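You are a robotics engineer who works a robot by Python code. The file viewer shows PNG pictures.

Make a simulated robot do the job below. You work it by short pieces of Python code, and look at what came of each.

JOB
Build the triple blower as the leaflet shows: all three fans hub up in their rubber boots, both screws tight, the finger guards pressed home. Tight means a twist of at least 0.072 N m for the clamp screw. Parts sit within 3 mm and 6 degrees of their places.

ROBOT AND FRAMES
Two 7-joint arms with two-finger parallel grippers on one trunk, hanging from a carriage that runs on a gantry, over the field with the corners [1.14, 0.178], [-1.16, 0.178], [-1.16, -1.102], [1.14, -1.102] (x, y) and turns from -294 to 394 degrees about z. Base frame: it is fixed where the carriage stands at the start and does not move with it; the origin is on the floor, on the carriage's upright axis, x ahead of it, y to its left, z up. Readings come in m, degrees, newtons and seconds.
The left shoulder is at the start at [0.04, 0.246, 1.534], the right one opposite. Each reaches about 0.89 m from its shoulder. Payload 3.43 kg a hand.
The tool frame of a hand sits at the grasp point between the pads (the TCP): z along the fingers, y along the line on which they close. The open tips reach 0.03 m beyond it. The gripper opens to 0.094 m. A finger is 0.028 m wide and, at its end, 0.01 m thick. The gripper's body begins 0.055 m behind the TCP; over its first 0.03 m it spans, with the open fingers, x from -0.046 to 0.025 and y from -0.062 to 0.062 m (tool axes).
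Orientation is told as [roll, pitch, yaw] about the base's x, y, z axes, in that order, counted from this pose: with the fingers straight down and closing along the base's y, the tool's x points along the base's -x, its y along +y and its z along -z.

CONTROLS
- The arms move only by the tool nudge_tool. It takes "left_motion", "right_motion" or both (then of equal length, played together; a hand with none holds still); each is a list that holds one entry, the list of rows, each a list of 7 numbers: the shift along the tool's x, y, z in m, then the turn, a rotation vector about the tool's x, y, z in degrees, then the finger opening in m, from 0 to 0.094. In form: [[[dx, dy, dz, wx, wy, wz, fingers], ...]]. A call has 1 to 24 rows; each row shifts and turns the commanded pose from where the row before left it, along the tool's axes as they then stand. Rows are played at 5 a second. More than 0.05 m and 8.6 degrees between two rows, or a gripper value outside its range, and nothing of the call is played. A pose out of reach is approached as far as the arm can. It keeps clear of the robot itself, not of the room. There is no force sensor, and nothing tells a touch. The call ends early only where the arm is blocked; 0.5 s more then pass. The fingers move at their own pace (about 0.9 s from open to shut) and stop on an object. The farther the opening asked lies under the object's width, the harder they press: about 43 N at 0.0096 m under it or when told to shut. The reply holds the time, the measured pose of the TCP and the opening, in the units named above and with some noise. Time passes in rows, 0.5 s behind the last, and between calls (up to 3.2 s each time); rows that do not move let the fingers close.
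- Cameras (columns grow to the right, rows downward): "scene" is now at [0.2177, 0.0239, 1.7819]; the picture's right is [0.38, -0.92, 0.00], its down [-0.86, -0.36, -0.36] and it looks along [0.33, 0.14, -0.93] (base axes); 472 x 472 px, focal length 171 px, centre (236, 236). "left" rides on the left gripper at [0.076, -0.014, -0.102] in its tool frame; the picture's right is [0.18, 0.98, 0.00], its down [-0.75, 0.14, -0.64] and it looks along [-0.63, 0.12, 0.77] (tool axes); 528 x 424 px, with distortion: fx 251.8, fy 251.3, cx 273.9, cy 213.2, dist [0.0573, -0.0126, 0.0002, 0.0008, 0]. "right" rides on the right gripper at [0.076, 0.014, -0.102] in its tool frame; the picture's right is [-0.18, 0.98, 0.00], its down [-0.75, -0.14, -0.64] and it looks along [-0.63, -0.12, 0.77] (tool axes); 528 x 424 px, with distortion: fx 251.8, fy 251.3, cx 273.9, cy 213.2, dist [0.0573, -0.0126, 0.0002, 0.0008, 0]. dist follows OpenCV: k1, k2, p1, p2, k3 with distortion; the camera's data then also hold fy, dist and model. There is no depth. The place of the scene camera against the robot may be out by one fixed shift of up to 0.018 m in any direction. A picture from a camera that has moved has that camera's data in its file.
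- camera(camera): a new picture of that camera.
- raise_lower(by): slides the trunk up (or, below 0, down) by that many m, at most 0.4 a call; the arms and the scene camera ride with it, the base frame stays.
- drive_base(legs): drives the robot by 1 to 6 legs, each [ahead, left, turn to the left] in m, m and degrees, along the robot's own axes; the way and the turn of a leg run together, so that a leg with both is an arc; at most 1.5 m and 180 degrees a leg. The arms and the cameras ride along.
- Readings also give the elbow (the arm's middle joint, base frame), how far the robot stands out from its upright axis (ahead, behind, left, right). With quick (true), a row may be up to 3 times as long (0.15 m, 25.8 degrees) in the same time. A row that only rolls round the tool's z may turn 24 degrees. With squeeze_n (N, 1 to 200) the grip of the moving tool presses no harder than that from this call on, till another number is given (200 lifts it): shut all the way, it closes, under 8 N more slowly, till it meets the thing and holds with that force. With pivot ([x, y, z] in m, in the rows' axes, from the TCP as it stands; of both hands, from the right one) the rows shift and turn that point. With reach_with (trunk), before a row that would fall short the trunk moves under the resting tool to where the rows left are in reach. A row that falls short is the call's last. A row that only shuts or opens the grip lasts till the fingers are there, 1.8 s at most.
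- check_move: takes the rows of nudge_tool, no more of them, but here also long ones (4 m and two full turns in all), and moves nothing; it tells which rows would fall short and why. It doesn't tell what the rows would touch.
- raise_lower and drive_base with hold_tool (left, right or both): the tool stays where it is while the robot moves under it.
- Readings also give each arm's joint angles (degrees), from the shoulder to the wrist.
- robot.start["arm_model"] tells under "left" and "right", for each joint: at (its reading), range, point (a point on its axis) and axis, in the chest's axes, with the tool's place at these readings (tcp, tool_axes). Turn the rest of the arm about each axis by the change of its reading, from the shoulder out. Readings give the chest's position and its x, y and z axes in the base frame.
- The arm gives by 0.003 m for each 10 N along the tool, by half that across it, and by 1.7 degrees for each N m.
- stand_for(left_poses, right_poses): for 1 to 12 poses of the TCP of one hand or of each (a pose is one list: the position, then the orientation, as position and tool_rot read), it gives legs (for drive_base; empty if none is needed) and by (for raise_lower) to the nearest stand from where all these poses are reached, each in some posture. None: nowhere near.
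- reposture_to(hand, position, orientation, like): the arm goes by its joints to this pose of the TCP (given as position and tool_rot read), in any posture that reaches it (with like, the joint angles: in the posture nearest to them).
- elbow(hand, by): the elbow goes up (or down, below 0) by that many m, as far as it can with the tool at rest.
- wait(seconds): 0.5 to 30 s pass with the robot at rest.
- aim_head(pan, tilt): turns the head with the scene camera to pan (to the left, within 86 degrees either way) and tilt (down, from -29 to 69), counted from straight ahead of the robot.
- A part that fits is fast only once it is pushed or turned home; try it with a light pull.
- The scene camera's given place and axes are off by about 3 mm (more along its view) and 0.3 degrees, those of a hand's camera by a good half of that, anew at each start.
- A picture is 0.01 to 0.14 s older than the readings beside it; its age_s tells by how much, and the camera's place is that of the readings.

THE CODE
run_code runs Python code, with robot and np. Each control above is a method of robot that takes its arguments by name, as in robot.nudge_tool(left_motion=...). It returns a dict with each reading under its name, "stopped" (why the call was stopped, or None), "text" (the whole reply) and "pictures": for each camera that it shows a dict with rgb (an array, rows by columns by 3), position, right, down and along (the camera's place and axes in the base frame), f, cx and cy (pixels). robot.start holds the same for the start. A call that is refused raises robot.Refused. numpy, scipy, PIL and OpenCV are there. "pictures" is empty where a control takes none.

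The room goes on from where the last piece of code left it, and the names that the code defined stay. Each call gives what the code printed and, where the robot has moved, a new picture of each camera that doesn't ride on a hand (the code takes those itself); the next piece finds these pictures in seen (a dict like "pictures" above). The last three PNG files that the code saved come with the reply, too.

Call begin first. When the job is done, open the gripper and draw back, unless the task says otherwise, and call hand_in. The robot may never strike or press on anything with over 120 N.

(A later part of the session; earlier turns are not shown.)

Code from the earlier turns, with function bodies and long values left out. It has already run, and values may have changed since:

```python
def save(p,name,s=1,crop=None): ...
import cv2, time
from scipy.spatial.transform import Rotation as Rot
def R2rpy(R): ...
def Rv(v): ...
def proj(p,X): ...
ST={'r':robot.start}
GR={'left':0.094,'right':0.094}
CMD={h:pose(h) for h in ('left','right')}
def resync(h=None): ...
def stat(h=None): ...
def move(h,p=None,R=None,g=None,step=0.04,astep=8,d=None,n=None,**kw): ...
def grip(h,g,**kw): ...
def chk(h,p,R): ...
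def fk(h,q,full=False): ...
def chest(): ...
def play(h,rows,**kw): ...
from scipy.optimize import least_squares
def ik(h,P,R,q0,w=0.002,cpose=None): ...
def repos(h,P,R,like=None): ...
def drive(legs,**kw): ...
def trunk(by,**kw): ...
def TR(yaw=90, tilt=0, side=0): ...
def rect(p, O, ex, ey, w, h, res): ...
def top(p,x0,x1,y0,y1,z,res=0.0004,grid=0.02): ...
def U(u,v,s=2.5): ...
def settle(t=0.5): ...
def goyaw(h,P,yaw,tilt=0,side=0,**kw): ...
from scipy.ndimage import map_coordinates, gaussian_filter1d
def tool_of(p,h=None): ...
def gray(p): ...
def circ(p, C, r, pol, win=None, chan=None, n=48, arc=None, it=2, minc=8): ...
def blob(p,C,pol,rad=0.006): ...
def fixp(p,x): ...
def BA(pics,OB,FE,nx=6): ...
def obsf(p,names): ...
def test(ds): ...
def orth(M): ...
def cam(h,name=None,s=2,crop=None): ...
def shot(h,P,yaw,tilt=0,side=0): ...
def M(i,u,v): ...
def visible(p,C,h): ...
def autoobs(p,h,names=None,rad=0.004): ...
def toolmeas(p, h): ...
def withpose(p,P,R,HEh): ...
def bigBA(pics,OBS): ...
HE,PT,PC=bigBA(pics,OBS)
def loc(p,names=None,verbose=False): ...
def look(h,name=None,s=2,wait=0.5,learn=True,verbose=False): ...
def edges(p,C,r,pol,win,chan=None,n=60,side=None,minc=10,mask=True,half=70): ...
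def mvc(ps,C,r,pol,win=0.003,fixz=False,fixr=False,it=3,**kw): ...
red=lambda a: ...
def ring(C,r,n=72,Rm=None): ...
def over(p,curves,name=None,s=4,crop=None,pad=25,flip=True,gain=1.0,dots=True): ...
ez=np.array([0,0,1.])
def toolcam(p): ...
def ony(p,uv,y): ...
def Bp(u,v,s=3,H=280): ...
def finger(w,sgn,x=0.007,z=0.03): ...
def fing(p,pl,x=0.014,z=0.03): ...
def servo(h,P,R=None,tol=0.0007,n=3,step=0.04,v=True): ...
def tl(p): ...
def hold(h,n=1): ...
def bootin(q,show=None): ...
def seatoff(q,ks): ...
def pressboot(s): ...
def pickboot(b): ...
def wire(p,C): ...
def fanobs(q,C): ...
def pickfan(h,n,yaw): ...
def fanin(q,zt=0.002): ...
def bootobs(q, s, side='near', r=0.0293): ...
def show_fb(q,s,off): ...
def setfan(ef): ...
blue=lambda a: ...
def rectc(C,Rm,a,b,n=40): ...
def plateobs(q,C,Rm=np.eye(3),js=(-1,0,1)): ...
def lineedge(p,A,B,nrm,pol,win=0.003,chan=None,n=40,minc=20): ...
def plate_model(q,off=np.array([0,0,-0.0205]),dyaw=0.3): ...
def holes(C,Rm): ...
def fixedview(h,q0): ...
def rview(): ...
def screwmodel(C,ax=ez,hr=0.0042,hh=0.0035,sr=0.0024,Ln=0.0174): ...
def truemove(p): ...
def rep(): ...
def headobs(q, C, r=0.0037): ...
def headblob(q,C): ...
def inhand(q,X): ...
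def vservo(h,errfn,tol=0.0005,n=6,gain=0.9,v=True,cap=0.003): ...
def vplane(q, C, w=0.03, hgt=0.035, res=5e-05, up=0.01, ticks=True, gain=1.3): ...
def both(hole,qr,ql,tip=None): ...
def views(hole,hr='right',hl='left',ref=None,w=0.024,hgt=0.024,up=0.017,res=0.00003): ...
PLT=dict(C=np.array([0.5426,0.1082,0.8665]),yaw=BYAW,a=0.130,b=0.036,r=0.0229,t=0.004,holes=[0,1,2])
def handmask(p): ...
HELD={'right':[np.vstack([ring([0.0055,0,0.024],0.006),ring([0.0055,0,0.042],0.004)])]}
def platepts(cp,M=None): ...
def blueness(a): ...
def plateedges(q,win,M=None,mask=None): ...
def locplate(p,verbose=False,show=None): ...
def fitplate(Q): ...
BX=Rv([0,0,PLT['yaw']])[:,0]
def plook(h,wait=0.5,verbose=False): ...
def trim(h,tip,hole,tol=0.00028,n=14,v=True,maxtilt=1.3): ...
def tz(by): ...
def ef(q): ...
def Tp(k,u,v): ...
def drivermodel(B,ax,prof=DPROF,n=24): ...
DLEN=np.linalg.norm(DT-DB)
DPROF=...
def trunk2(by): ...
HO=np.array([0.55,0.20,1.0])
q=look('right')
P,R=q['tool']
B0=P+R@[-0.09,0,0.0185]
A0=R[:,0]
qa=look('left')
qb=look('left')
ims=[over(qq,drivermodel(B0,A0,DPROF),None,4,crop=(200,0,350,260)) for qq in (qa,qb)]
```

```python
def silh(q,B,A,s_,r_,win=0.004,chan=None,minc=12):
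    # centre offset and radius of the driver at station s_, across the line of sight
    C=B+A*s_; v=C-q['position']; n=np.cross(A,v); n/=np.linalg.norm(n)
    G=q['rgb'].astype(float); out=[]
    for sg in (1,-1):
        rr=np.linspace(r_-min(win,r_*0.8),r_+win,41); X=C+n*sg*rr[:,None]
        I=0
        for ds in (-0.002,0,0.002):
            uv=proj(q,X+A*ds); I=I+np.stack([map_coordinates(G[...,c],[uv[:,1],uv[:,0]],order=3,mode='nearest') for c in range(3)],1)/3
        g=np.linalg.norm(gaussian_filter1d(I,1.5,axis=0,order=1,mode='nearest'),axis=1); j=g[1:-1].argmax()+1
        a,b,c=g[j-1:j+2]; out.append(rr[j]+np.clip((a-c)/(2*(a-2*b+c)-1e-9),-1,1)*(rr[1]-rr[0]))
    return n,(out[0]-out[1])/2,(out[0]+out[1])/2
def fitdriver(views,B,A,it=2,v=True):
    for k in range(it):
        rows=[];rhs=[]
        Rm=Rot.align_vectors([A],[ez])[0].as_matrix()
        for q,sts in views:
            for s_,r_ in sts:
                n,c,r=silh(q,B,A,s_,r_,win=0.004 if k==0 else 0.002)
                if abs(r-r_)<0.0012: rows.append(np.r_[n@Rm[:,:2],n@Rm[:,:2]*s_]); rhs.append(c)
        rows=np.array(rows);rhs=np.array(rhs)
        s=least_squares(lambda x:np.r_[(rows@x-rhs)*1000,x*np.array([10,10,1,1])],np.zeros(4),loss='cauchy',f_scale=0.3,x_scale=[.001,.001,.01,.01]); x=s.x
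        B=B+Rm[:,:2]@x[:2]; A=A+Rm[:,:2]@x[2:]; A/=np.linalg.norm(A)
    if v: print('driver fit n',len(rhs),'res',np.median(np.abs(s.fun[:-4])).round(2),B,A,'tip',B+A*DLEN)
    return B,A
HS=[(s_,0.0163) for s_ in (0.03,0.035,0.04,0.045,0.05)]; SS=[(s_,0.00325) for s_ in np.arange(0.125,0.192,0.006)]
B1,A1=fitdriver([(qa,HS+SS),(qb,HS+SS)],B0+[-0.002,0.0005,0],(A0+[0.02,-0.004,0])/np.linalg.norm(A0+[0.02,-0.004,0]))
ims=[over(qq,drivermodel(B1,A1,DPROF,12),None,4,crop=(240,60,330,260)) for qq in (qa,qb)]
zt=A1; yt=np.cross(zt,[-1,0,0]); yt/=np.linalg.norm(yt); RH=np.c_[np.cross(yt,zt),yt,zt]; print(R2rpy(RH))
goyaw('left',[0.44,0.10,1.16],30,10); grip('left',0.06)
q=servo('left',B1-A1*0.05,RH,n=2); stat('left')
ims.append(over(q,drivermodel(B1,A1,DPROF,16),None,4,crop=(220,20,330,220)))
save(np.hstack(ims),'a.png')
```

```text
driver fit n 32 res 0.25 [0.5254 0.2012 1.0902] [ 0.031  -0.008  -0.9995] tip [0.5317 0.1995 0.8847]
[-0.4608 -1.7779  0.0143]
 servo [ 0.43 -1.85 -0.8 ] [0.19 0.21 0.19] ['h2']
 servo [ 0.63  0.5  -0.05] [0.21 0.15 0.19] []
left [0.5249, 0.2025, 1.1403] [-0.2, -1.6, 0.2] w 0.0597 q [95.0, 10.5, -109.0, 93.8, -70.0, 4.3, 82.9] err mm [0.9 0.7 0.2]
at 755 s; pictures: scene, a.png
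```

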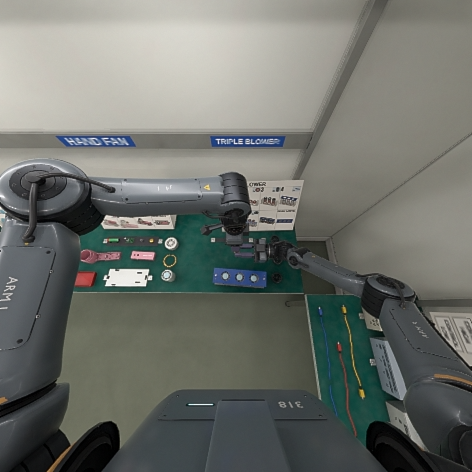

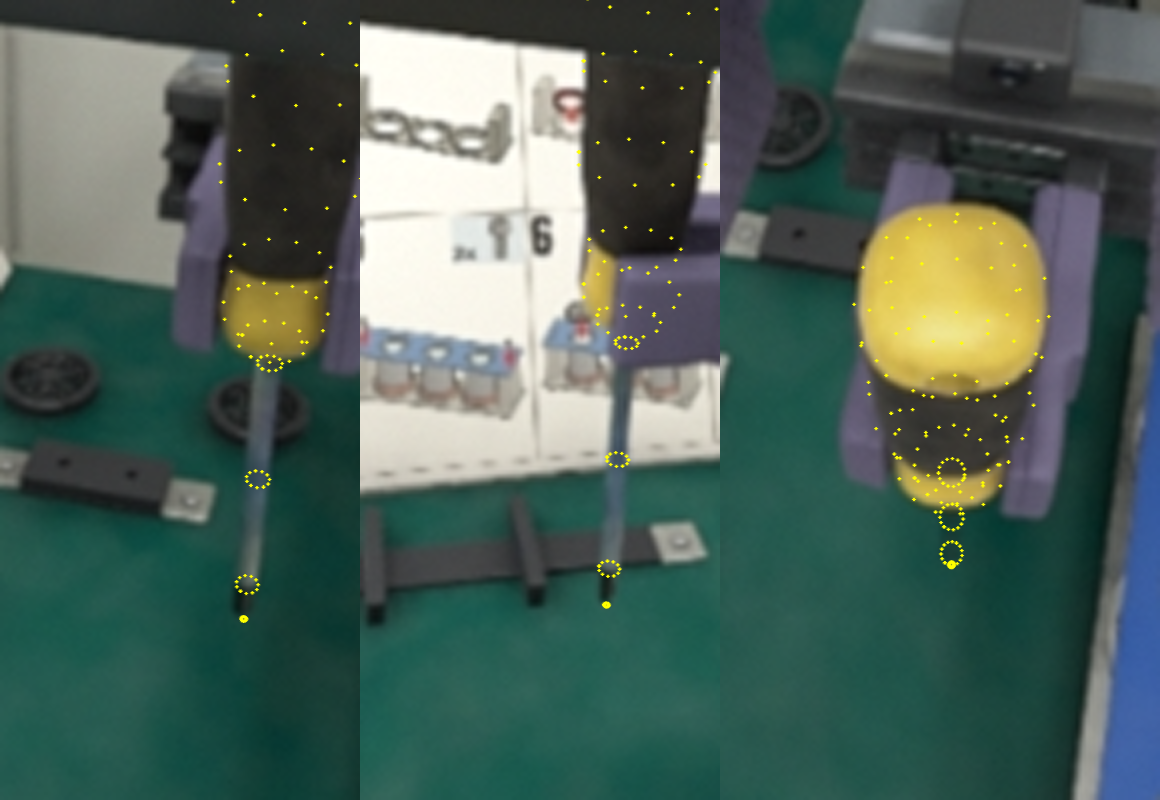

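```python
SG=0.036
chk('left',B1+A1*SG,RH)
move('left',B1+A1*SG,RH,step=0.02); q=look('left'); print((q['tool'][0]-B1-A1*SG)*1000); stat()
t=toolcam(q)
print([ (s_,np.round(np.array(silh(t,np.array([0,0,-SG]),ez,s_,r_)[1:])*1000,2)) for s_,r_ in [(0.12,0.00325),(0.15,0.00325),(0.18,0.00325)]])
over(t,drivermodel(np.array([0,0,-SG]),ez,DPROF,16),'a.png',4,crop=(190,60,360,280))
```

```text
every row is in reach
[ 1.0834 -0.8409 -0.2886]
left [0.5278, 0.1999, 1.0536] [-0.2, -1.7, 0.2] w 0.0597 q [88.0, 7.1, -115.5, 87.1, -62.6, -0.2, 80.0] err mm [ 0.9 -0.7 -0.5]
right [0.5488, 0.2016, 1.0] [167.8, -89.8, 12.3] w 0.0264 q [41.2, 29.6, -91.3, 64.5, 2.6, 55.0, 42.8] err mm [-0.5  1.3 -0.1]
[(0.12, array([0.77, 5.94])), (0.15, array([0.29, 1.88])), (0.18, array([-0.64,  2.93]))]
at 757 s; pictures: scene, a.png
```

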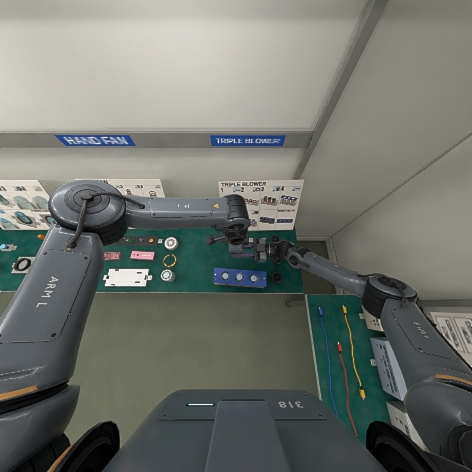

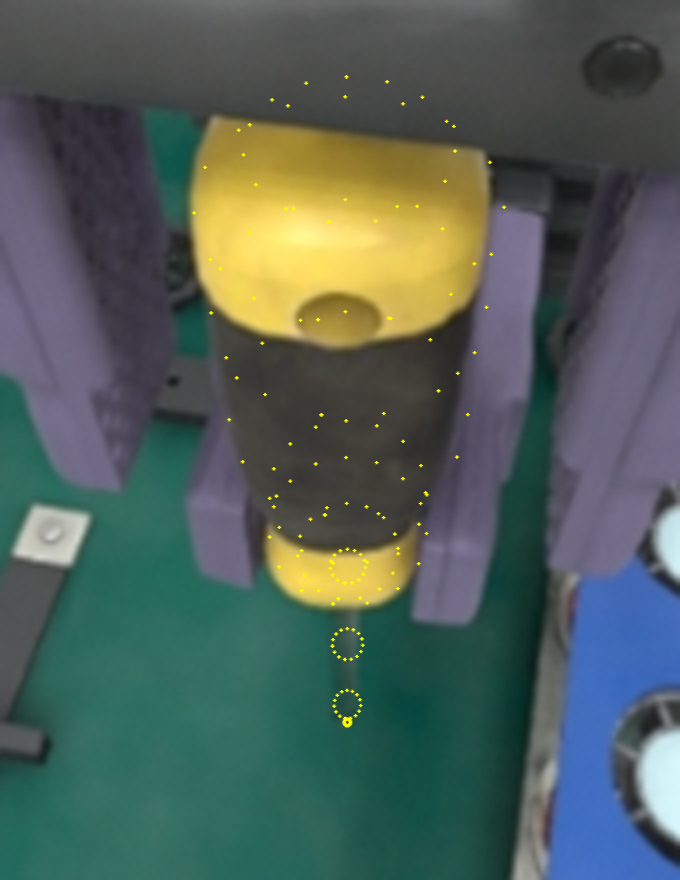

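```python
move('left',d=[-0.0008,0.0007,0]); q=look('left',learn=False); print((q['tool'][0]-B1-A1*SG)*1000)
grip('left',0.0,squeeze_n=7); hold('left',3); grip('left',0.0,squeeze_n=25); hold('left',3); stat('left')
assert 0.028<ST['r']['left_grip_width']<0.038
grip('right',0.06); hold('right',1); move('right',d=[0.07,0,0],step=0.02); stat()
move('left',R=TR(0)); q=look('left'); t=toolcam(q)
a=over(t,drivermodel(np.array([0,0,-SG]),ez,DPROF,16),None,4,crop=(190,60,360,280))
move('right',[0.66,0.20,0.98],TR(180,50),g=0.094); qr=look('right')
P,R=q['tool']
b=over(qr,drivermodel(P-R[:,2]*SG,R[:,2],DPROF,16),None,4,crop=(190,30,360,250))
save(np.hstack([a,b]),'a.png')
```

```text
[0.7799 0.305  0.2668]
left [0.5266, 0.2012, 1.0544] [-0.7, -1.9, -0.2] w 0.033 q [87.9, 7.4, -115.4, 86.9, -62.4, 0.3, 79.1] err mm [ 0.5 -0.1  0.3]
left [0.5264, 0.2014, 1.0545] [-0.6, -2.0, -0.2] w 0.033 q [87.9, 7.6, -115.4, 87.0, -62.3, 0.1, 79.0] err mm [0.3 0.1 0.4]
right [0.6211, 0.2004, 1.0002] [144.3, -89.8, 35.5] w 0.0601 q [40.9, 36.5, -90.5, 65.0, 1.8, 61.3, 42.2] err mm [1.8 0.1 0.1]
at 769 s; pictures: scene, a.png
```

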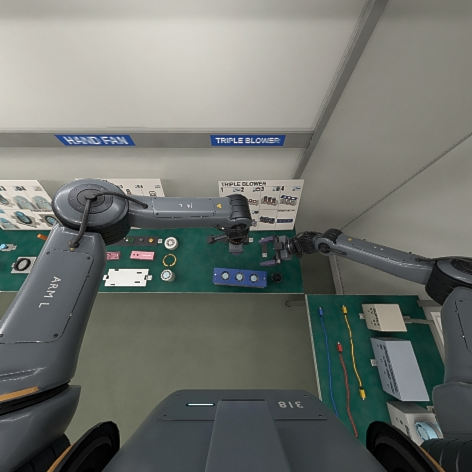

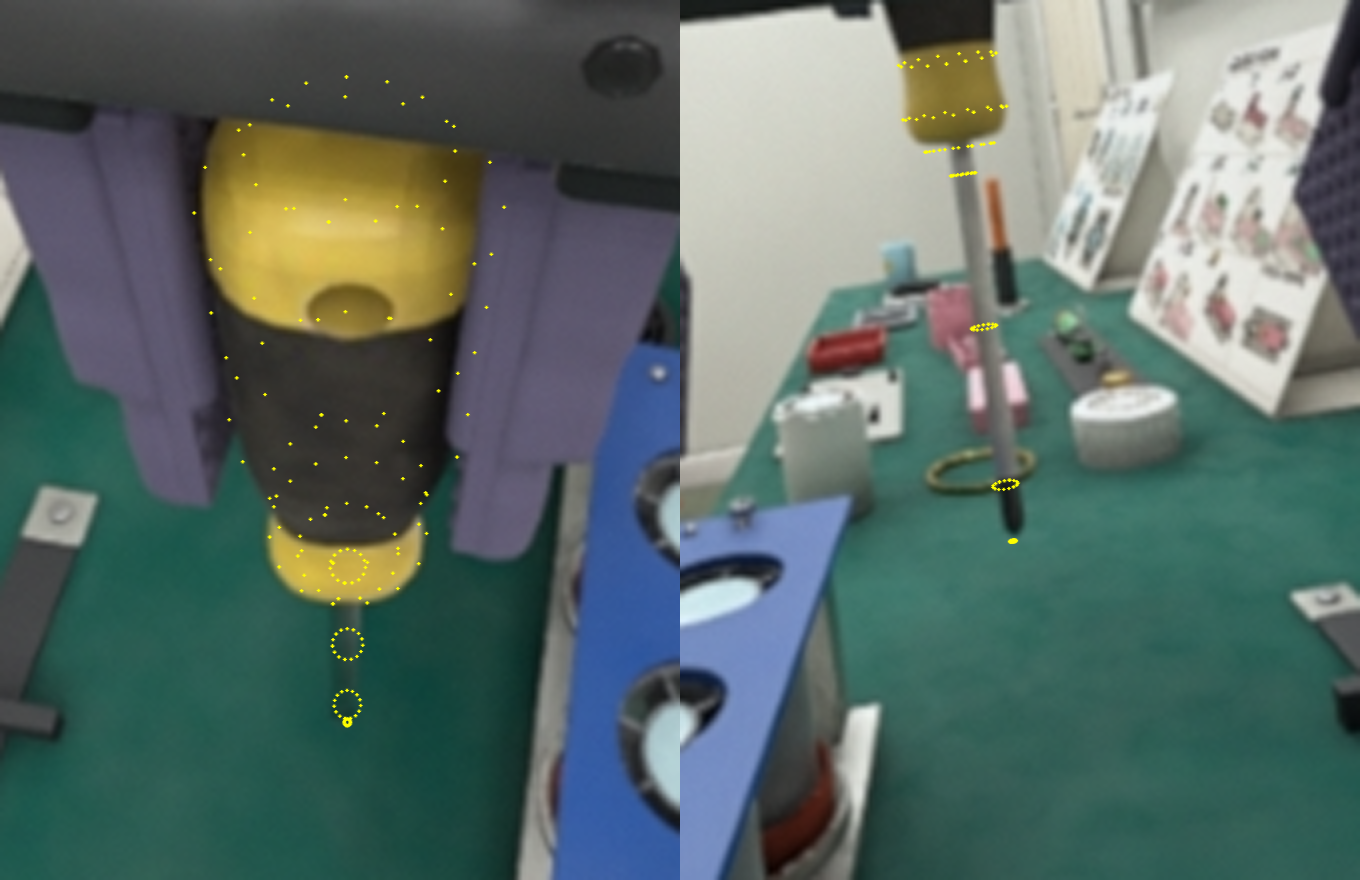

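```python
HELD['left']=[np.vstack([ring([0,0,-0.036],0.02),ring([0,0,0.065],0.017)]),np.vstack([ring([0,0,0.06],0.005),ring([0,0,0.171],0.005)])]
move('left',[0.42,0.20,1.10])
SV2=[]
for a in [([0.66,0.17,0.96],150,0),([0.62,0.16,0.96],180,0),([0.64,0.15,0.97],110,-5),([0.66,0.17,0.97],225,-5)]:
    goyaw('right',*a); settle(); p=cam('right'); q1=loc(p); q2=locplate(p); SV2.append(q1)
    print(q1['feat'],q2['feat'],((q1['tool'][0]-q2['tool'][0])*1000).round(2),Rot.from_matrix(q1['tool'][1]@q2['tool'][1].T).as_rotvec(degrees=True).round(2))
for j in range(3): print(j,mvc(SV2,PLT['C']+BX*0.07*(j-1),0.0229,1,fixz=True,fixr=True,chan=blue,side='near',half=80,minc=30),PLT['C']+BX*0.07*(j-1))
```

```text
['h2'] ['plate75'] [ 0.09 -1.15 -0.11] [0.   0.01 0.26]
['h1', 'h2'] ['plate53'] [ 0.2  -1.38  0.03] [-0.    0.03  0.22]
['h1', 'h2'] ['plate162'] [-0.18 -1.94  0.93] [0.01 0.01 0.22]
['h2'] ['plate37'] [ 0.13 -1.65 -0.18] [0.01 0.01 0.03]
0 (array([0.472 , 0.1112, 0.8669]), 0.0229, 0.14, 60) [0.4728 0.1137 0.8669]
1 (array([0.5425, 0.1064, 0.8669]), 0.0229, 0.19, 121) [0.5426 0.1085 0.8669]
2 (array([0.6127, 0.1016, 0.8669]), 0.0229, 0.16, 230) [0.6124 0.1033 0.8669]
at 781 s; pictures: scene
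```

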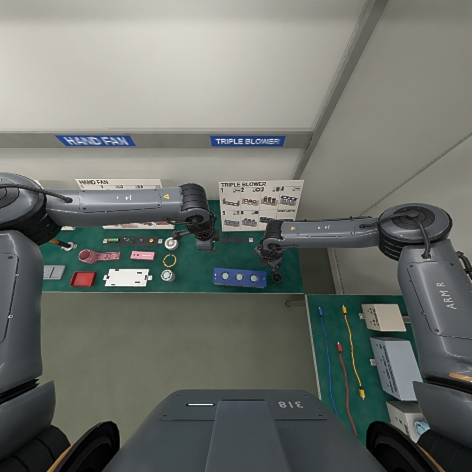

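```python
PLT['C']=np.array([0.5426,0.1064,0.8669]); PLT['yaw']+=0.3
def holeof(M,side): return M['C']+Rv([0,0,M['yaw']])[:,0]*0.118*side
def locplate(p,verbose=False,learn=True,wins=(7,4,2.5)):
    h=p['h']; t,R=toolmeas(p,h); d=np.zeros(9); mask=handmask(p); n=0
    mk=lambda d:withpose(p,t+d[:3]/1000,Rv(d[3:6])@R,HE[h])
    mm=lambda d:dict(PLT,C=PLT['C']+np.r_[d[6:8]/1000,0],yaw=PLT['yaw']+d[8])
    for win in wins:
        M0=mm(d); o=plateedges(mk(d),win,M=M0,mask=mask)
        if o is None or len(o[0])<8: break
        X,nv,E,T,_=o; n=len(X); Xl=(X-M0['C'])@Rv([0,0,M0['yaw']])
        def f(d):
            M=mm(d); return np.r_[d/np.array([.5]*3+[.05]*3+[1.5,1.5,0.6]),((proj(mk(d),M['C']+Xl@Rv([0,0,M['yaw']]).T)-E)*nv).sum(1)/0.4]
        s=least_squares(f,d,loss='soft_l1',f_scale=1.0); d=s.x
    q=mk(d); q['feat']=['plate%d'%n] if n else []; q['M']=mm(d); q['edges']=o if n else None; q['d']=d
    if n:
        q['res']=np.median(np.abs(s.fun[9:]))*0.4
        if verbose: print('locplate',h,d.round(2),np.bincount(T,minlength=3),'res',q['res'].round(2))
        if learn and n>50 and q['res']<0.25:
            a=0.8 if np.abs(d[6:8]).max()>1.3 else 0.3
            PLT['C']=PLT['C']+a*np.r_[d[6:8]/1000,0]; PLT['yaw']+=0.6*d[8]
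    return q
for q in SV2: locplate(q,True)
goyaw('right',[0.70,0.12,0.97],180,10); q=plook('right',verbose=True)
goyaw('right',[0.73,0.10,0.93],180,35); goyaw('right',[0.708,0.108,0.900],176,44); q=plook('right',verbose=True); stat('right')
print(PLT)
DTIP=np.array([0,0,DLEN-SG-0.0015]); HR=holeof(PLT,1)
move('left',HR+ez*(0.06+DTIP[2]),TR(60)); move('left',HR+ez*(0.025+DTIP[2]),step=0.02); ql=plook('left',verbose=True); qr=plook('right',0,True); stat('left')
save(np.hstack([np.rot90(qr['rgb'][:280],2),np.rot90(ql['rgb'][:280],2)]),'a.png',1.7)
```

```text
locplate right [-0.04 -0.06  0.3  -0.01  0.    0.    0.33  0.59 -0.02] [18 57  0] res 0.11
locplate right [-0.07 -0.01 -0.06 -0.01 -0.   -0.    0.63  0.06  0.1 ] [35 18  0] res 0.11
locplate right [ 0.06  0.04 -0.7   0.   -0.01  0.   -0.63 -0.4  -0.06] [58 77 27] res 0.08
locplate right [ 0.    0.03  0.37 -0.01  0.   -0.   -0.01 -0.25  0.45] [26 10  0] res 0.09
locplate right [-0.08 -0.01 -1.14  0.    0.01  0.    0.75  0.07 -0.14] [44 76  0] res 0.13
locplate right [-0.04 -0.01  0.32 -0.   -0.02 -0.    0.38  0.08  0.16] [ 41 121  30] res 0.2
right [0.7095, 0.1096, 0.9002] [-0.3, -44.2, 176.2] w 0.0941 q [53.3, 50.8, -113.1, 90.4, -10.8, 13.5, 35.6] err mm [1.5 1.6 0.2]
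{'C': array([0.543 , 0.1065, 0.8669]), 'yaw': np.float64(-3.953142843696728), 'a': 0.13, 'b': 0.03607, 'r': 0.0229, 't': 0.004, 'holes': [0, 1, 2]}
locplate left [-0.02 -0.07 -0.86 -0.   -0.    0.    0.2   0.66 -0.07] [60 57 15] res 0.1
locplate right [-0.03 -0.07  0.52 -0.01 -0.05  0.    0.27  0.66  0.01] [ 40 122  25] res 0.17
left [0.6609, 0.0988, 1.0619] [-0.3, 0.1, 59.9] w 0.033 q [82.6, -12.4, -108.8, 83.5, -71.9, -5.0, 155.8] err mm [0.1 0.4 1.9]
at 789 s; pictures: scene, a.png
```

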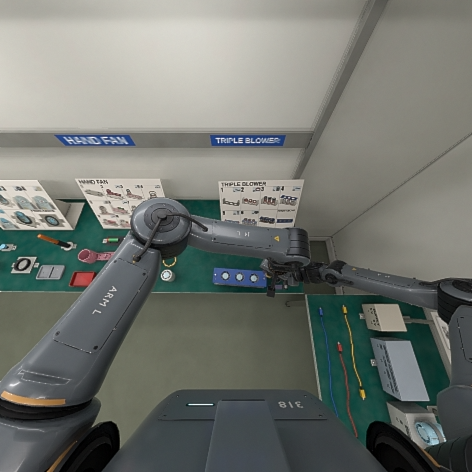

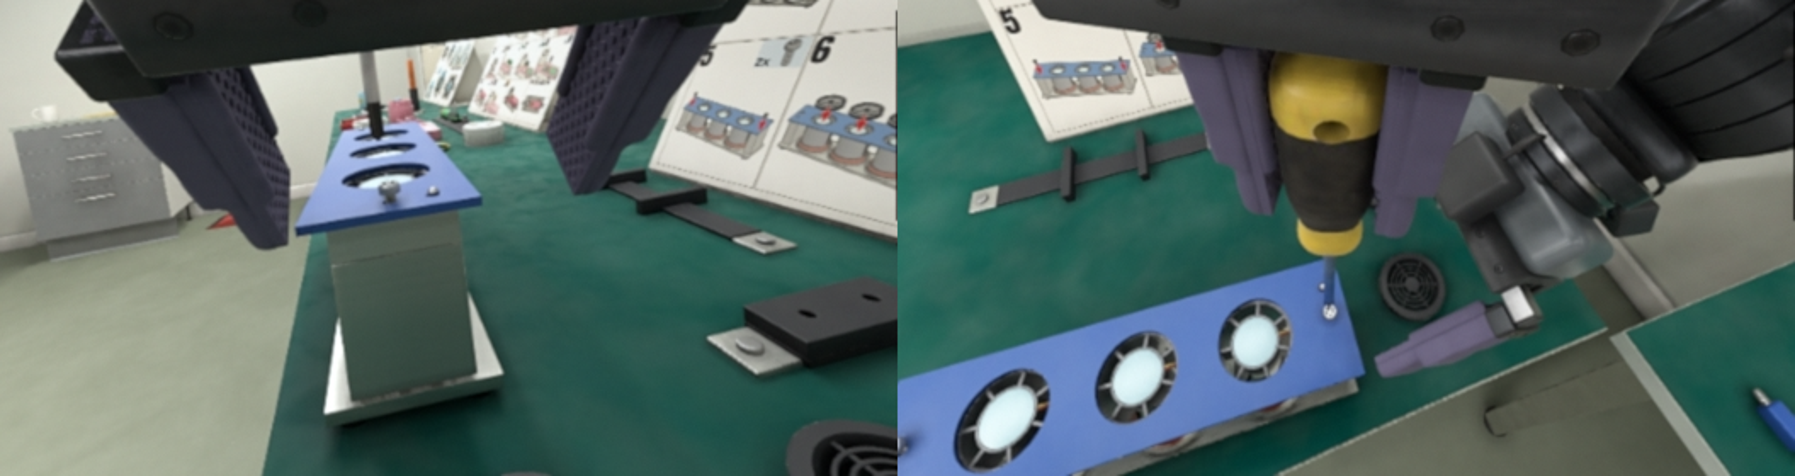

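```python
def rollrows(h,ang,piv=None,step=22,dz=0.0):
    # roll about the tool's z (positive = clockwise from above) round a line through piv
    n=int(np.ceil(abs(ang)/step)); a=ang/n; piv=np.zeros(3) if piv is None else np.r_[piv[:2],0]
    d=piv-Rv([0,0,a])@piv
    return [[float(d[0]),float(d[1]),float(dz/n),0,0,float(a),GR[h]]]*n
def toplate(q,X): M=q['M']; return Rv([0,0,M['yaw']]).T@(X-M['C'])
def fromplate(q,X): M=q['M']; return Rv([0,0,M['yaw']])@X+M['C']
move('left',d=[0,0,0.006])
TC=[];ims=[]
for k in range(7):
    if k: play('left',rollrows('left',45))
    ql=plook('left'); qr=plook('right',0); P,R=ql['tool']
    T=fromplate(qr,toplate(ql,P+R@DTIP)); B=T-R[:,2]*(DLEN-0.0015)
    m=[silh(qr,B,R[:,2],s_,0.003,win=0.004) for s_ in (0.178,0.182,0.186,0.194,0.196,0.198)]
    print(k,ql['feat'],(toplate(ql,P+R@DTIP)*1000).round(2),R2rpy(R).round(2),np.round([x[1]*1000 for x in m],2),np.round([x[2]*1000 for x in m],1),ST['r']['left_joint angles'][4:])
    TC.append((R,m)); ims.append(vplane(qr,T,0.014,0.04,0.00006,0.03))
save(np.hstack(ims),'a.png')
```

```text
0 ['plate133'] [117.77  -2.09  31.85] [-0.36  0.14 59.95] [0.46 0.43 0.44 0.5  0.51 0.48] [2.8 2.8 2.9 2.7 2.7 2.7] [-72.5, -4.7, 156.1]
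1 ['plate63'] [117.53  -1.34  31.94] [-0.42  0.18 15.17] [0.7  0.77 0.79 0.78 0.89 0.94] [2.8 2.8 2.8 2.4 2.5 2.5] [-66.3, 1.3, 115.0]
2 ['plate77'] [118.44  -0.9   31.43] [ -0.11  -0.23 -29.92] [0.53 0.54 0.59 0.48 0.57 0.72] [2.9 2.9 2.9 2.8 2.7 2.7] [-60.8, 5.2, 73.5]
3 ['plate97'] [117.68  -1.74  33.12] [ -0.19  -0.39 -74.99] [-0.32 -0.38 -0.35 -0.17 -0.14 -0.15] [2.8 2.8 2.8 2.5 2.5 2.6] [-59.5, 6.2, 29.2]
4 ['plate135'] [117.91  -1.01  32.95] [   0.1    -0.14 -119.89] [-0.88 -0.97 -1.01 -1.01 -1.02 -1.01] [2.8 2.8 2.9 2.6 2.7 2.7] [-60.5, 4.9, -16.5]
5 ['plate21'] [118.5    0.44  33.58] [   0.17    0.12 -164.89] [-1.78 -1.83 -1.84 -1.64 -1.71 -1.74] [2.8 2.9 2.9 2.6 2.6 2.7] [-60.3, 4.6, -62.0]
6 ['plate42'] [118.46   0.1   32.14] [  0.09   0.39 150.09] [-0.85 -0.86 -0.84 -0.97 -0.95 -0.92] [2.9 2.9 2.9 2.7 2.7 2.6] [-59.2, 5.4, -106.5]
at 800 s; pictures: scene, a.png
```

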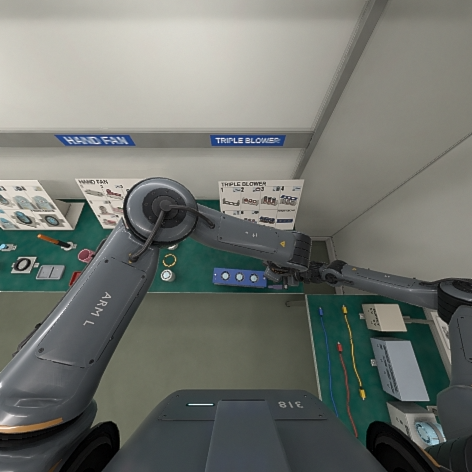

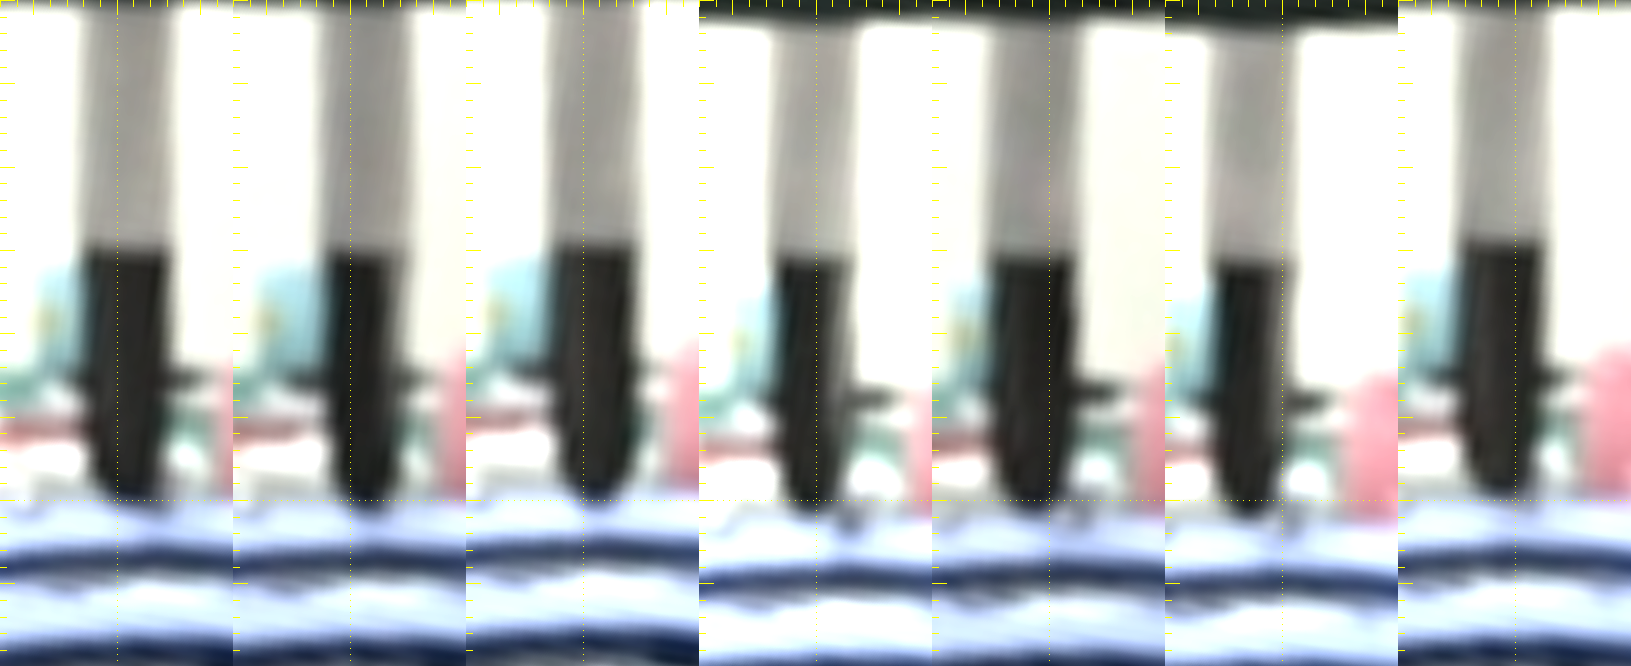

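```python
Aa=np.array([np.r_[1,R[:,0]@m[0][0],R[:,1]@m[0][0]] for R,m in TC]); bb=np.array([np.mean([x[1] for x in m[2:]]) for R,m in TC])
sol=np.linalg.lstsq(Aa,bb,rcond=None)[0]; print(sol*1000,(Aa@sol-bb)*1000)
DTIP=np.array([sol[1],sol[2],0.1687])
play('left',rollrows('left',-270,DTIP))
def tiperr(q,side): 
    P,R=q['tool']; return toplate(q,P+R@DTIP)-[0.118*side,0,0]
def dtrim(side,z,tol=0.0005,n=6,v=True,ztol=0.0012):
    for i in range(n):
        q=plook('left'); e=-tiperr(q,side)+ez*z
        if v: print('  dtrim',(-e*1000).round(2),q['feat'],R2rpy(q['tool'][1]).round(1))
        if not q['feat'] or q['res']>0.3 or np.abs(e[:2]).max()>0.006: raise RuntimeError('dtrim: not located')
        if (np.abs(e[:2]).max()<tol and abs(e[2])<ztol) or i==n-1: return q
        e=Rv([0,0,PLT['yaw']])@e; e[:2]*=0.75
        if abs(e[2])<ztol: e[2]=0
        move('left',d=e,step=0.008)
def sideview(side,qr=None,res=0.00005,up=0.024,w=0.02,hgt=0.028):
    qr=qr or plook('right',0); return vplane(qr,holeof(qr['M'],side),w,hgt,res,up,gain=1.15)
qr=plook('right',0); im0=sideview(1,qr,0.00004)
ql=dtrim(1,0.0115); qr=plook('right',0)
save(np.hstack([im0,sideview(1,qr,0.00004),vplane(ql,holeof(ql['M'],1),0.02,0.028,0.00004,0.024)]),'a.png')
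```

```text
[-0.2818 -0.3497  1.1217] [ 0.051   0.0412 -0.0191 -0.0516 -0.0774  0.2744 -0.2184]
  dtrim [ 0.47 -0.62 20.06] ['plate133'] [-0.2 -0.1 59.9]
  dtrim [-0.15  0.44  0.14] ['plate129'] [-0.2 -0.1 59.9]
at 805 s; pictures: scene, a.png
```

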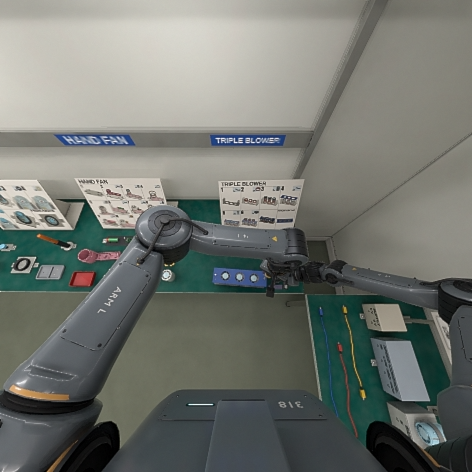

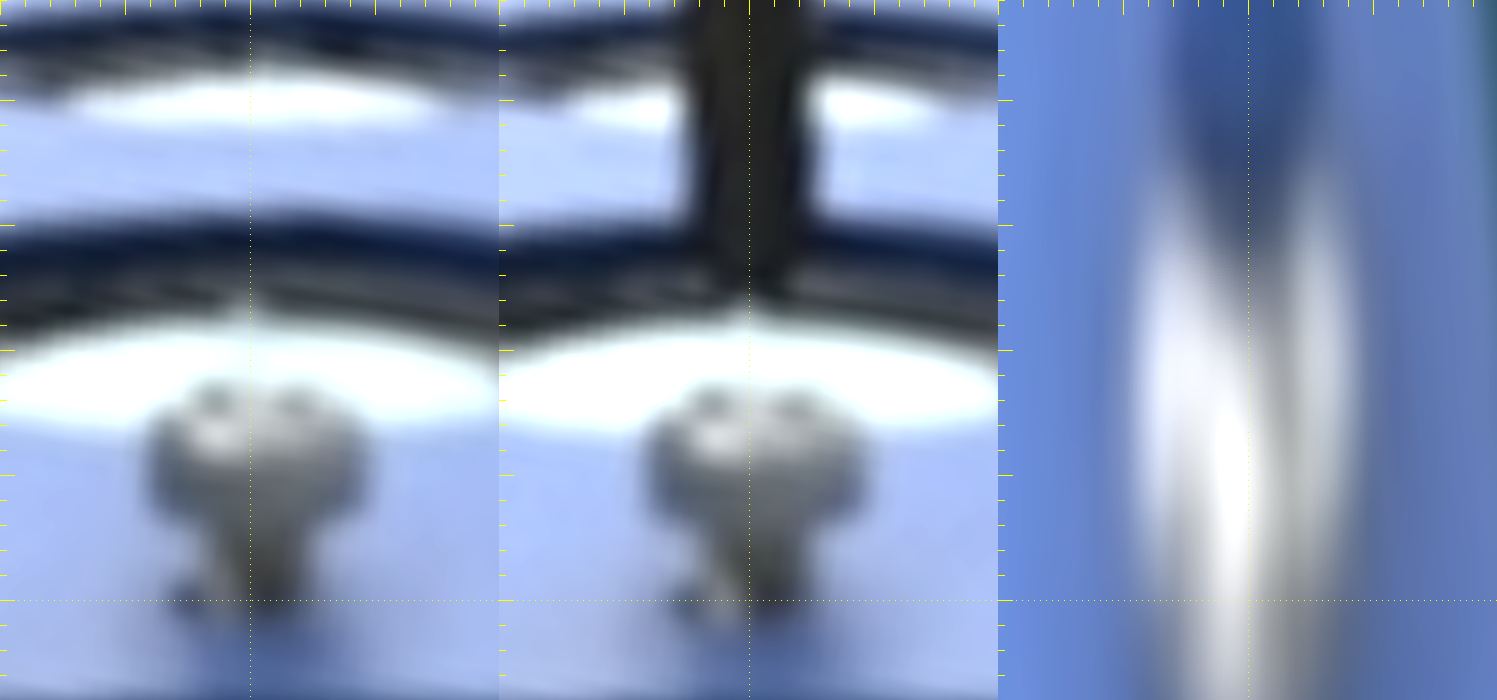

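```python
grip('left',0.0,squeeze_n=12); hold('left',2)
def bandz(qr,side,z0):
    # height over the plate of the edge between black bit and bright shaft
    C=holeof(qr['M'],side); v=qr['position']-C; v[2]=0; v/=np.linalg.norm(v); ex=np.cross(ez,v)
    zz=np.linspace(z0-0.006,z0+0.006,121); I=0
    for o in (-0.001,0,0.001):
        uv=proj(qr,C+v*0.003+ex*o+ez*zz[:,None]); I=I+map_coordinates(gray(qr),[uv[:,1],uv[:,0]],order=3)
    g=gaussian_filter1d(I,4,order=1); j=g.argmax(); return zz[j]
def dstate(side,tag='',res=0.00008):
    ql=plook('left'); qr=plook('right',0); e=tiperr(ql,side); bz=bandz(qr,side,e[2]+0.0155)
    P,R=CMD['left']; print(tag,'cmd z %.1f'%((P[2]-DTIP[2]-PLT['C'][2])*1000),'tip',(e*1000).round(2),'bit z side %.2f'%((bz-0.0152)*1000),'w',ql['w'],'yaw %.0f'%R2rpy(ql['tool'][1])[2],'plate',(qr['M']['C'][:2]*1000).round(1),round(qr['M']['yaw'],2))
    return ql,qr,sideview(side,qr,res,up=0.028,hgt=0.032)
ims=[dstate(1)[2]]
for dz in (-0.005,-0.002,-0.002,-0.0015):
    move('left',d=[0,0,dz],step=0.003); ims.append(dstate(1)[2])
save(np.hstack(ims),'a.png',1.4)
```

```text
cmd z 10.3 tip [-0.21  0.42 11.25] bit z side 12.05 w 0.0333 yaw 60 plate [543.5 106.9] -4.0
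 cmd z 5.3 tip [-0.31  0.31  6.89] bit z side 7.69 w 0.0333 yaw 60 plate [543.2 106.9] -3.97
 cmd z 3.3 tip [-0.18  0.57  5.71] bit z side 6.51 w 0.0333 yaw 60 plate [543.5 106.7] -3.88
 cmd z 1.3 tip [-0.2   0.62  5.67] bit z side 6.37 w 0.0333 yaw 60 plate [543.4 106.9] -3.97
 cmd z -0.2 tip [-0.15  0.65  5.79] bit z side 6.39 w 0.0333 yaw 60 plate [543.  107.1] -3.95
at 811 s; pictures: scene, a.png
```

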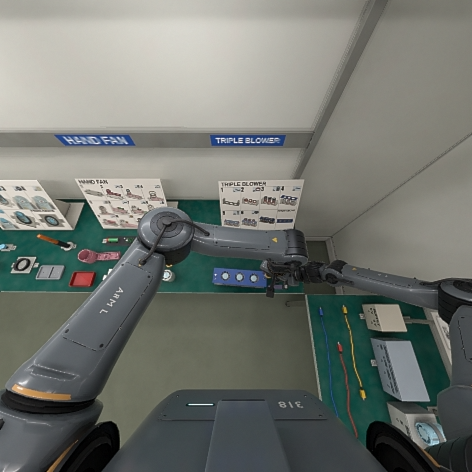

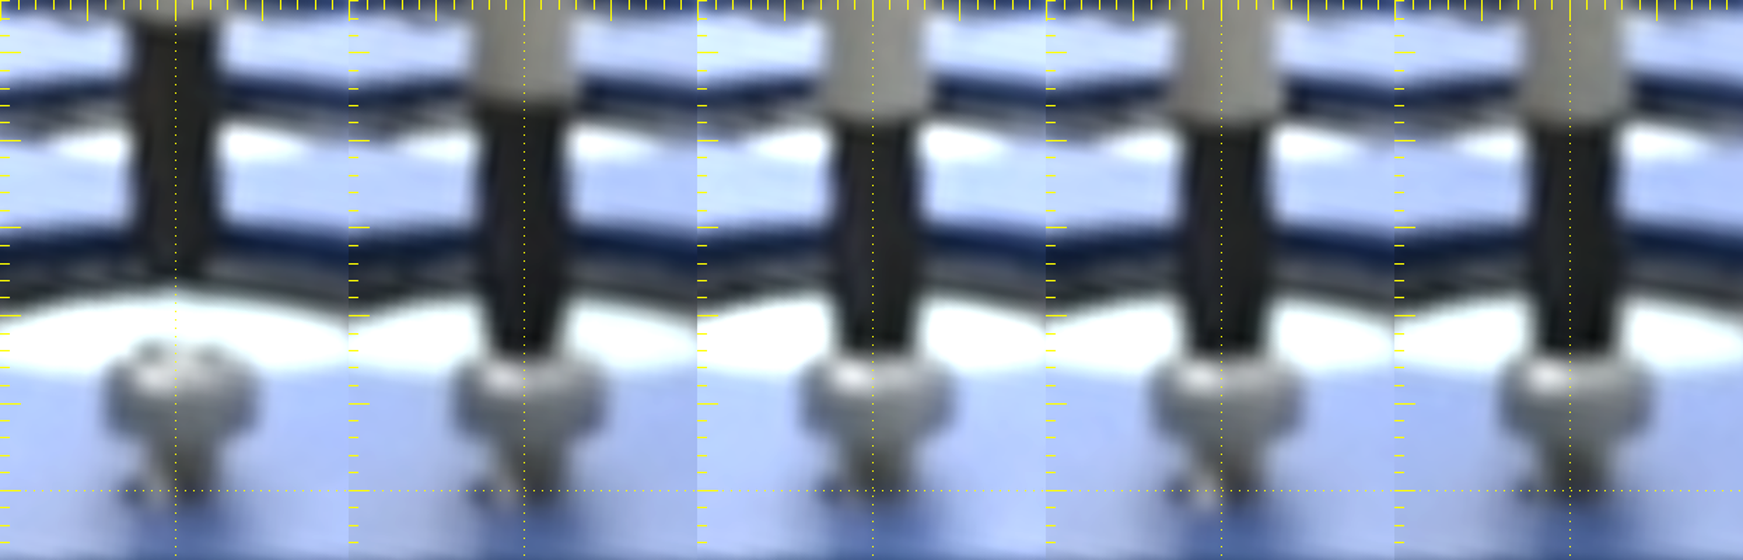

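```python
move('left',d=[0,0,0.0022]); ims=[]
for k in range(5):
    play('left',rollrows('left',30,DTIP,step=10)); ims.append(dstate(1)[2])
save(np.hstack(ims),'a.png',1.4)
```

```text
cmd z 2.0 tip [-0.24  0.43  4.8 ] bit z side 5.40 w 0.0333 yaw 30 plate [542.9 107.2] -3.98
 cmd z 2.0 tip [-0.32  0.64  4.51] bit z side 5.31 w 0.0333 yaw -0 plate [542.9 107.2] -3.92
 cmd z 2.0 tip [-0.04  0.82  4.43] bit z side 5.33 w 0.0333 yaw -30 plate [543.  107.2] -3.94
 cmd z 2.0 tip [-0.04  0.5   4.92] bit z side 5.32 w 0.0333 yaw -60 plate [543.1 107.2] -3.98
 cmd z 2.0 tip [-0.01 -0.05  5.13] bit z side 5.33 w 0.0333 yaw -90 plate [543.1 107.2] -3.97
at 819 s; pictures: scene, a.png
```

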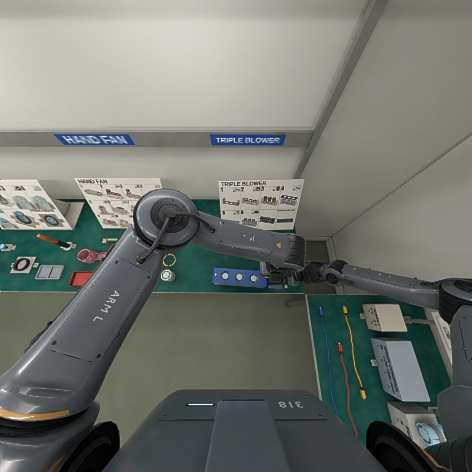

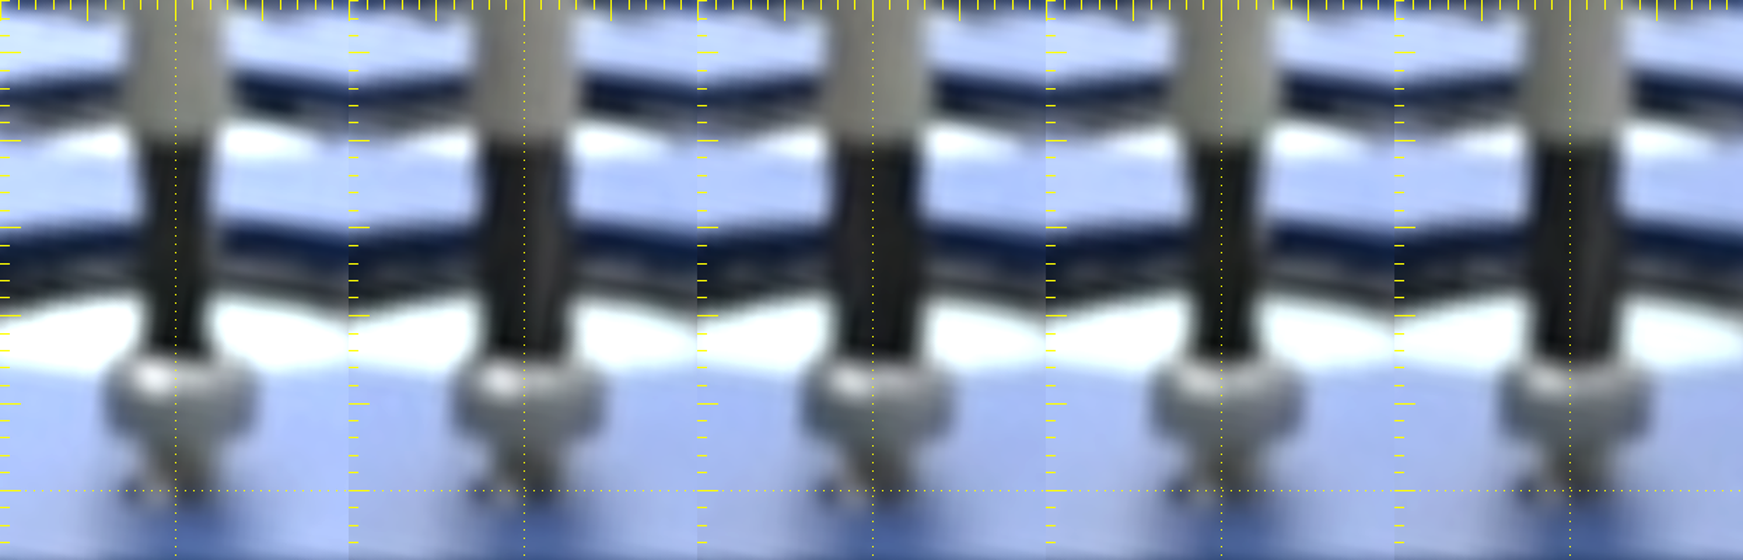

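```python
ims=[]
play('left',rollrows('left',120,DTIP,step=15)); ql,qr,im=dstate(1,'end'); ims.append(im)
def back(side,ztip,ang=270):
    # lift out, roll back, and trim over the head; ztip is the bit's seated height
    c=(CMD['left'][0][2]-DTIP[2]-PLT['C'][2]); move('left',d=[0,0,ztip+0.008-c],step=0.004)
    play('left',rollrows('left',-ang,DTIP,step=23))
    return dtrim(side,ztip+0.006,tol=0.0006,n=4,v=False)
def engage(side,q,ztip,push=0.0022):
    e=tiperr(q,side); move('left',d=[0,0,ztip-push-e[2]],step=0.003)
q=back(1,0.0044); print(tiperr(q,1)*1000); ims.append(sideview(1,None,0.00008,up=0.028,hgt=0.032))
engage(1,q,0.0044); ims.append(dstate(1,'in')[2])
play('left',rollrows('left',135,DTIP,step=15,dz=0.0003)); ims.append(dstate(1,'mid')[2])
play('left',rollrows('left',135,DTIP,step=15,dz=0.0003)); ims.append(dstate(1,'end')[2])
save(np.hstack(ims),'a.png',1.4)
```

```text
end cmd z 2.0 tip [-0.93  1.01  3.91] bit z side 5.01 w 0.0333 yaw 150 plate [543.1 107.2] -3.94
[-0.1382  0.0503  9.8291]
in cmd z 2.0 tip [-0.12  1.46  4.17] bit z side 4.97 w 0.0333 yaw 60 plate [543.  107.2] -3.99
mid cmd z 1.7 tip [ 0.4  -0.06  4.44] bit z side 4.74 w 0.0333 yaw -75 plate [543.3 107.2] -3.95
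end cmd z 1.4 tip [-1.22  0.82  4.7 ] bit z side 5.40 w 0.0333 yaw 150 plate [543.1 107.2] -3.99
at 835 s; pictures: scene, a.png
```

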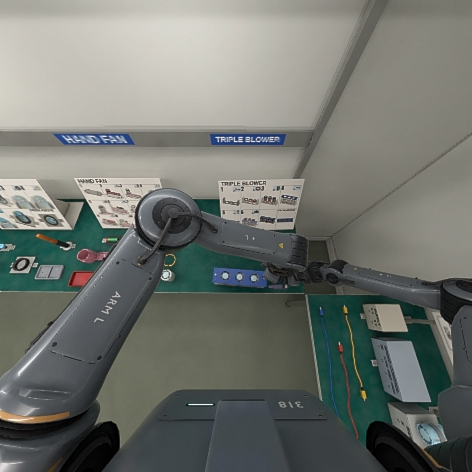

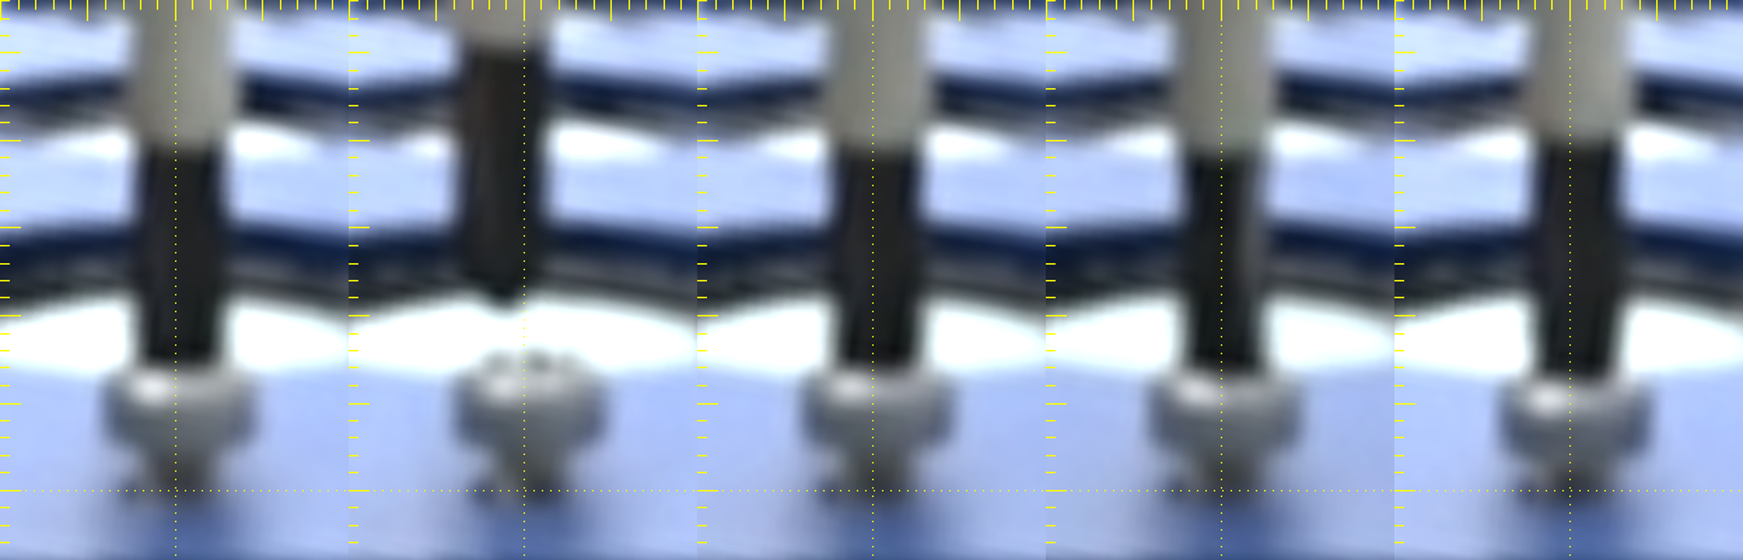

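```python
def holeang(ql):
    # where the handle's hanging hole sits in the hand camera: shows slip of the handle
    g=ql['rgb'][185:235,240:310].astype(float); y=cv2.GaussianBlur(g[...,0],(0,0),2)
    return over(toolcam(ql),[],None,3,crop=(225,165,325,255))
ims=[];hs=[]; zt=0.0033
for k in range(3):
    q=back(1,zt+0.0005); engage(1,q,zt,0.0035); ims.append(dstate(1,'in')[2])
    play('left',rollrows('left',135,DTIP,step=15,dz=0.0003)); dstate(1,'mid')
    play('left',rollrows('left',135,DTIP,step=15,dz=0.0003)); ql,qr,im=dstate(1,'end'); ims.append(im); hs.append(holeang(ql)); zt-=0.0006
save(np.hstack(ims),'a.png',1.2); save(np.hstack(hs),'b.png')
```

```text
in cmd z -2.5 tip [0.09 1.73 4.5 ] bit z side 5.20 w 0.0333 yaw 60 plate [542.8 106.6] -4.03
mid cmd z -2.8 tip [ 1.01 -0.13  4.54] bit z side 5.14 w 0.0332 yaw -75 plate [543.2 106.6] -4.03
end cmd z -3.1 tip [ 0.46 -0.05  3.9 ] bit z side 4.90 w 0.0332 yaw 150 plate [543.  106.4] -3.97
in cmd z -3.8 tip [0.65 2.14 3.88] bit z side 4.88 w 0.033 yaw 60 plate [543.  106.5] -3.99
mid cmd z -4.1 tip [ 1.73 -0.26  2.62] bit z side 3.52 w 0.0329 yaw -75 plate [542.8 106.6] -4.01
end cmd z -4.4 tip [ 0.51 -0.14  1.98] bit z side 3.28 w 0.0329 yaw 150 plate [542.9 106.6] -3.97
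in cmd z -4.8 tip [-0.7   0.49  1.44] bit z side 3.24 w 0.0329 yaw 60 plate [543.3 106.4] -3.98
mid cmd z -5.1 tip [ 0.2  -1.14  1.85] bit z side 2.95 w 0.0329 yaw -75 plate [543.1 106.6] -4.05
end cmd z -5.4 tip [-0.07 -0.24  0.62] bit z side 2.72 w 0.0329 yaw 150 plate [542.8 106.7] -4.05
at 877 s; pictures: scene, a.png, b.png
```

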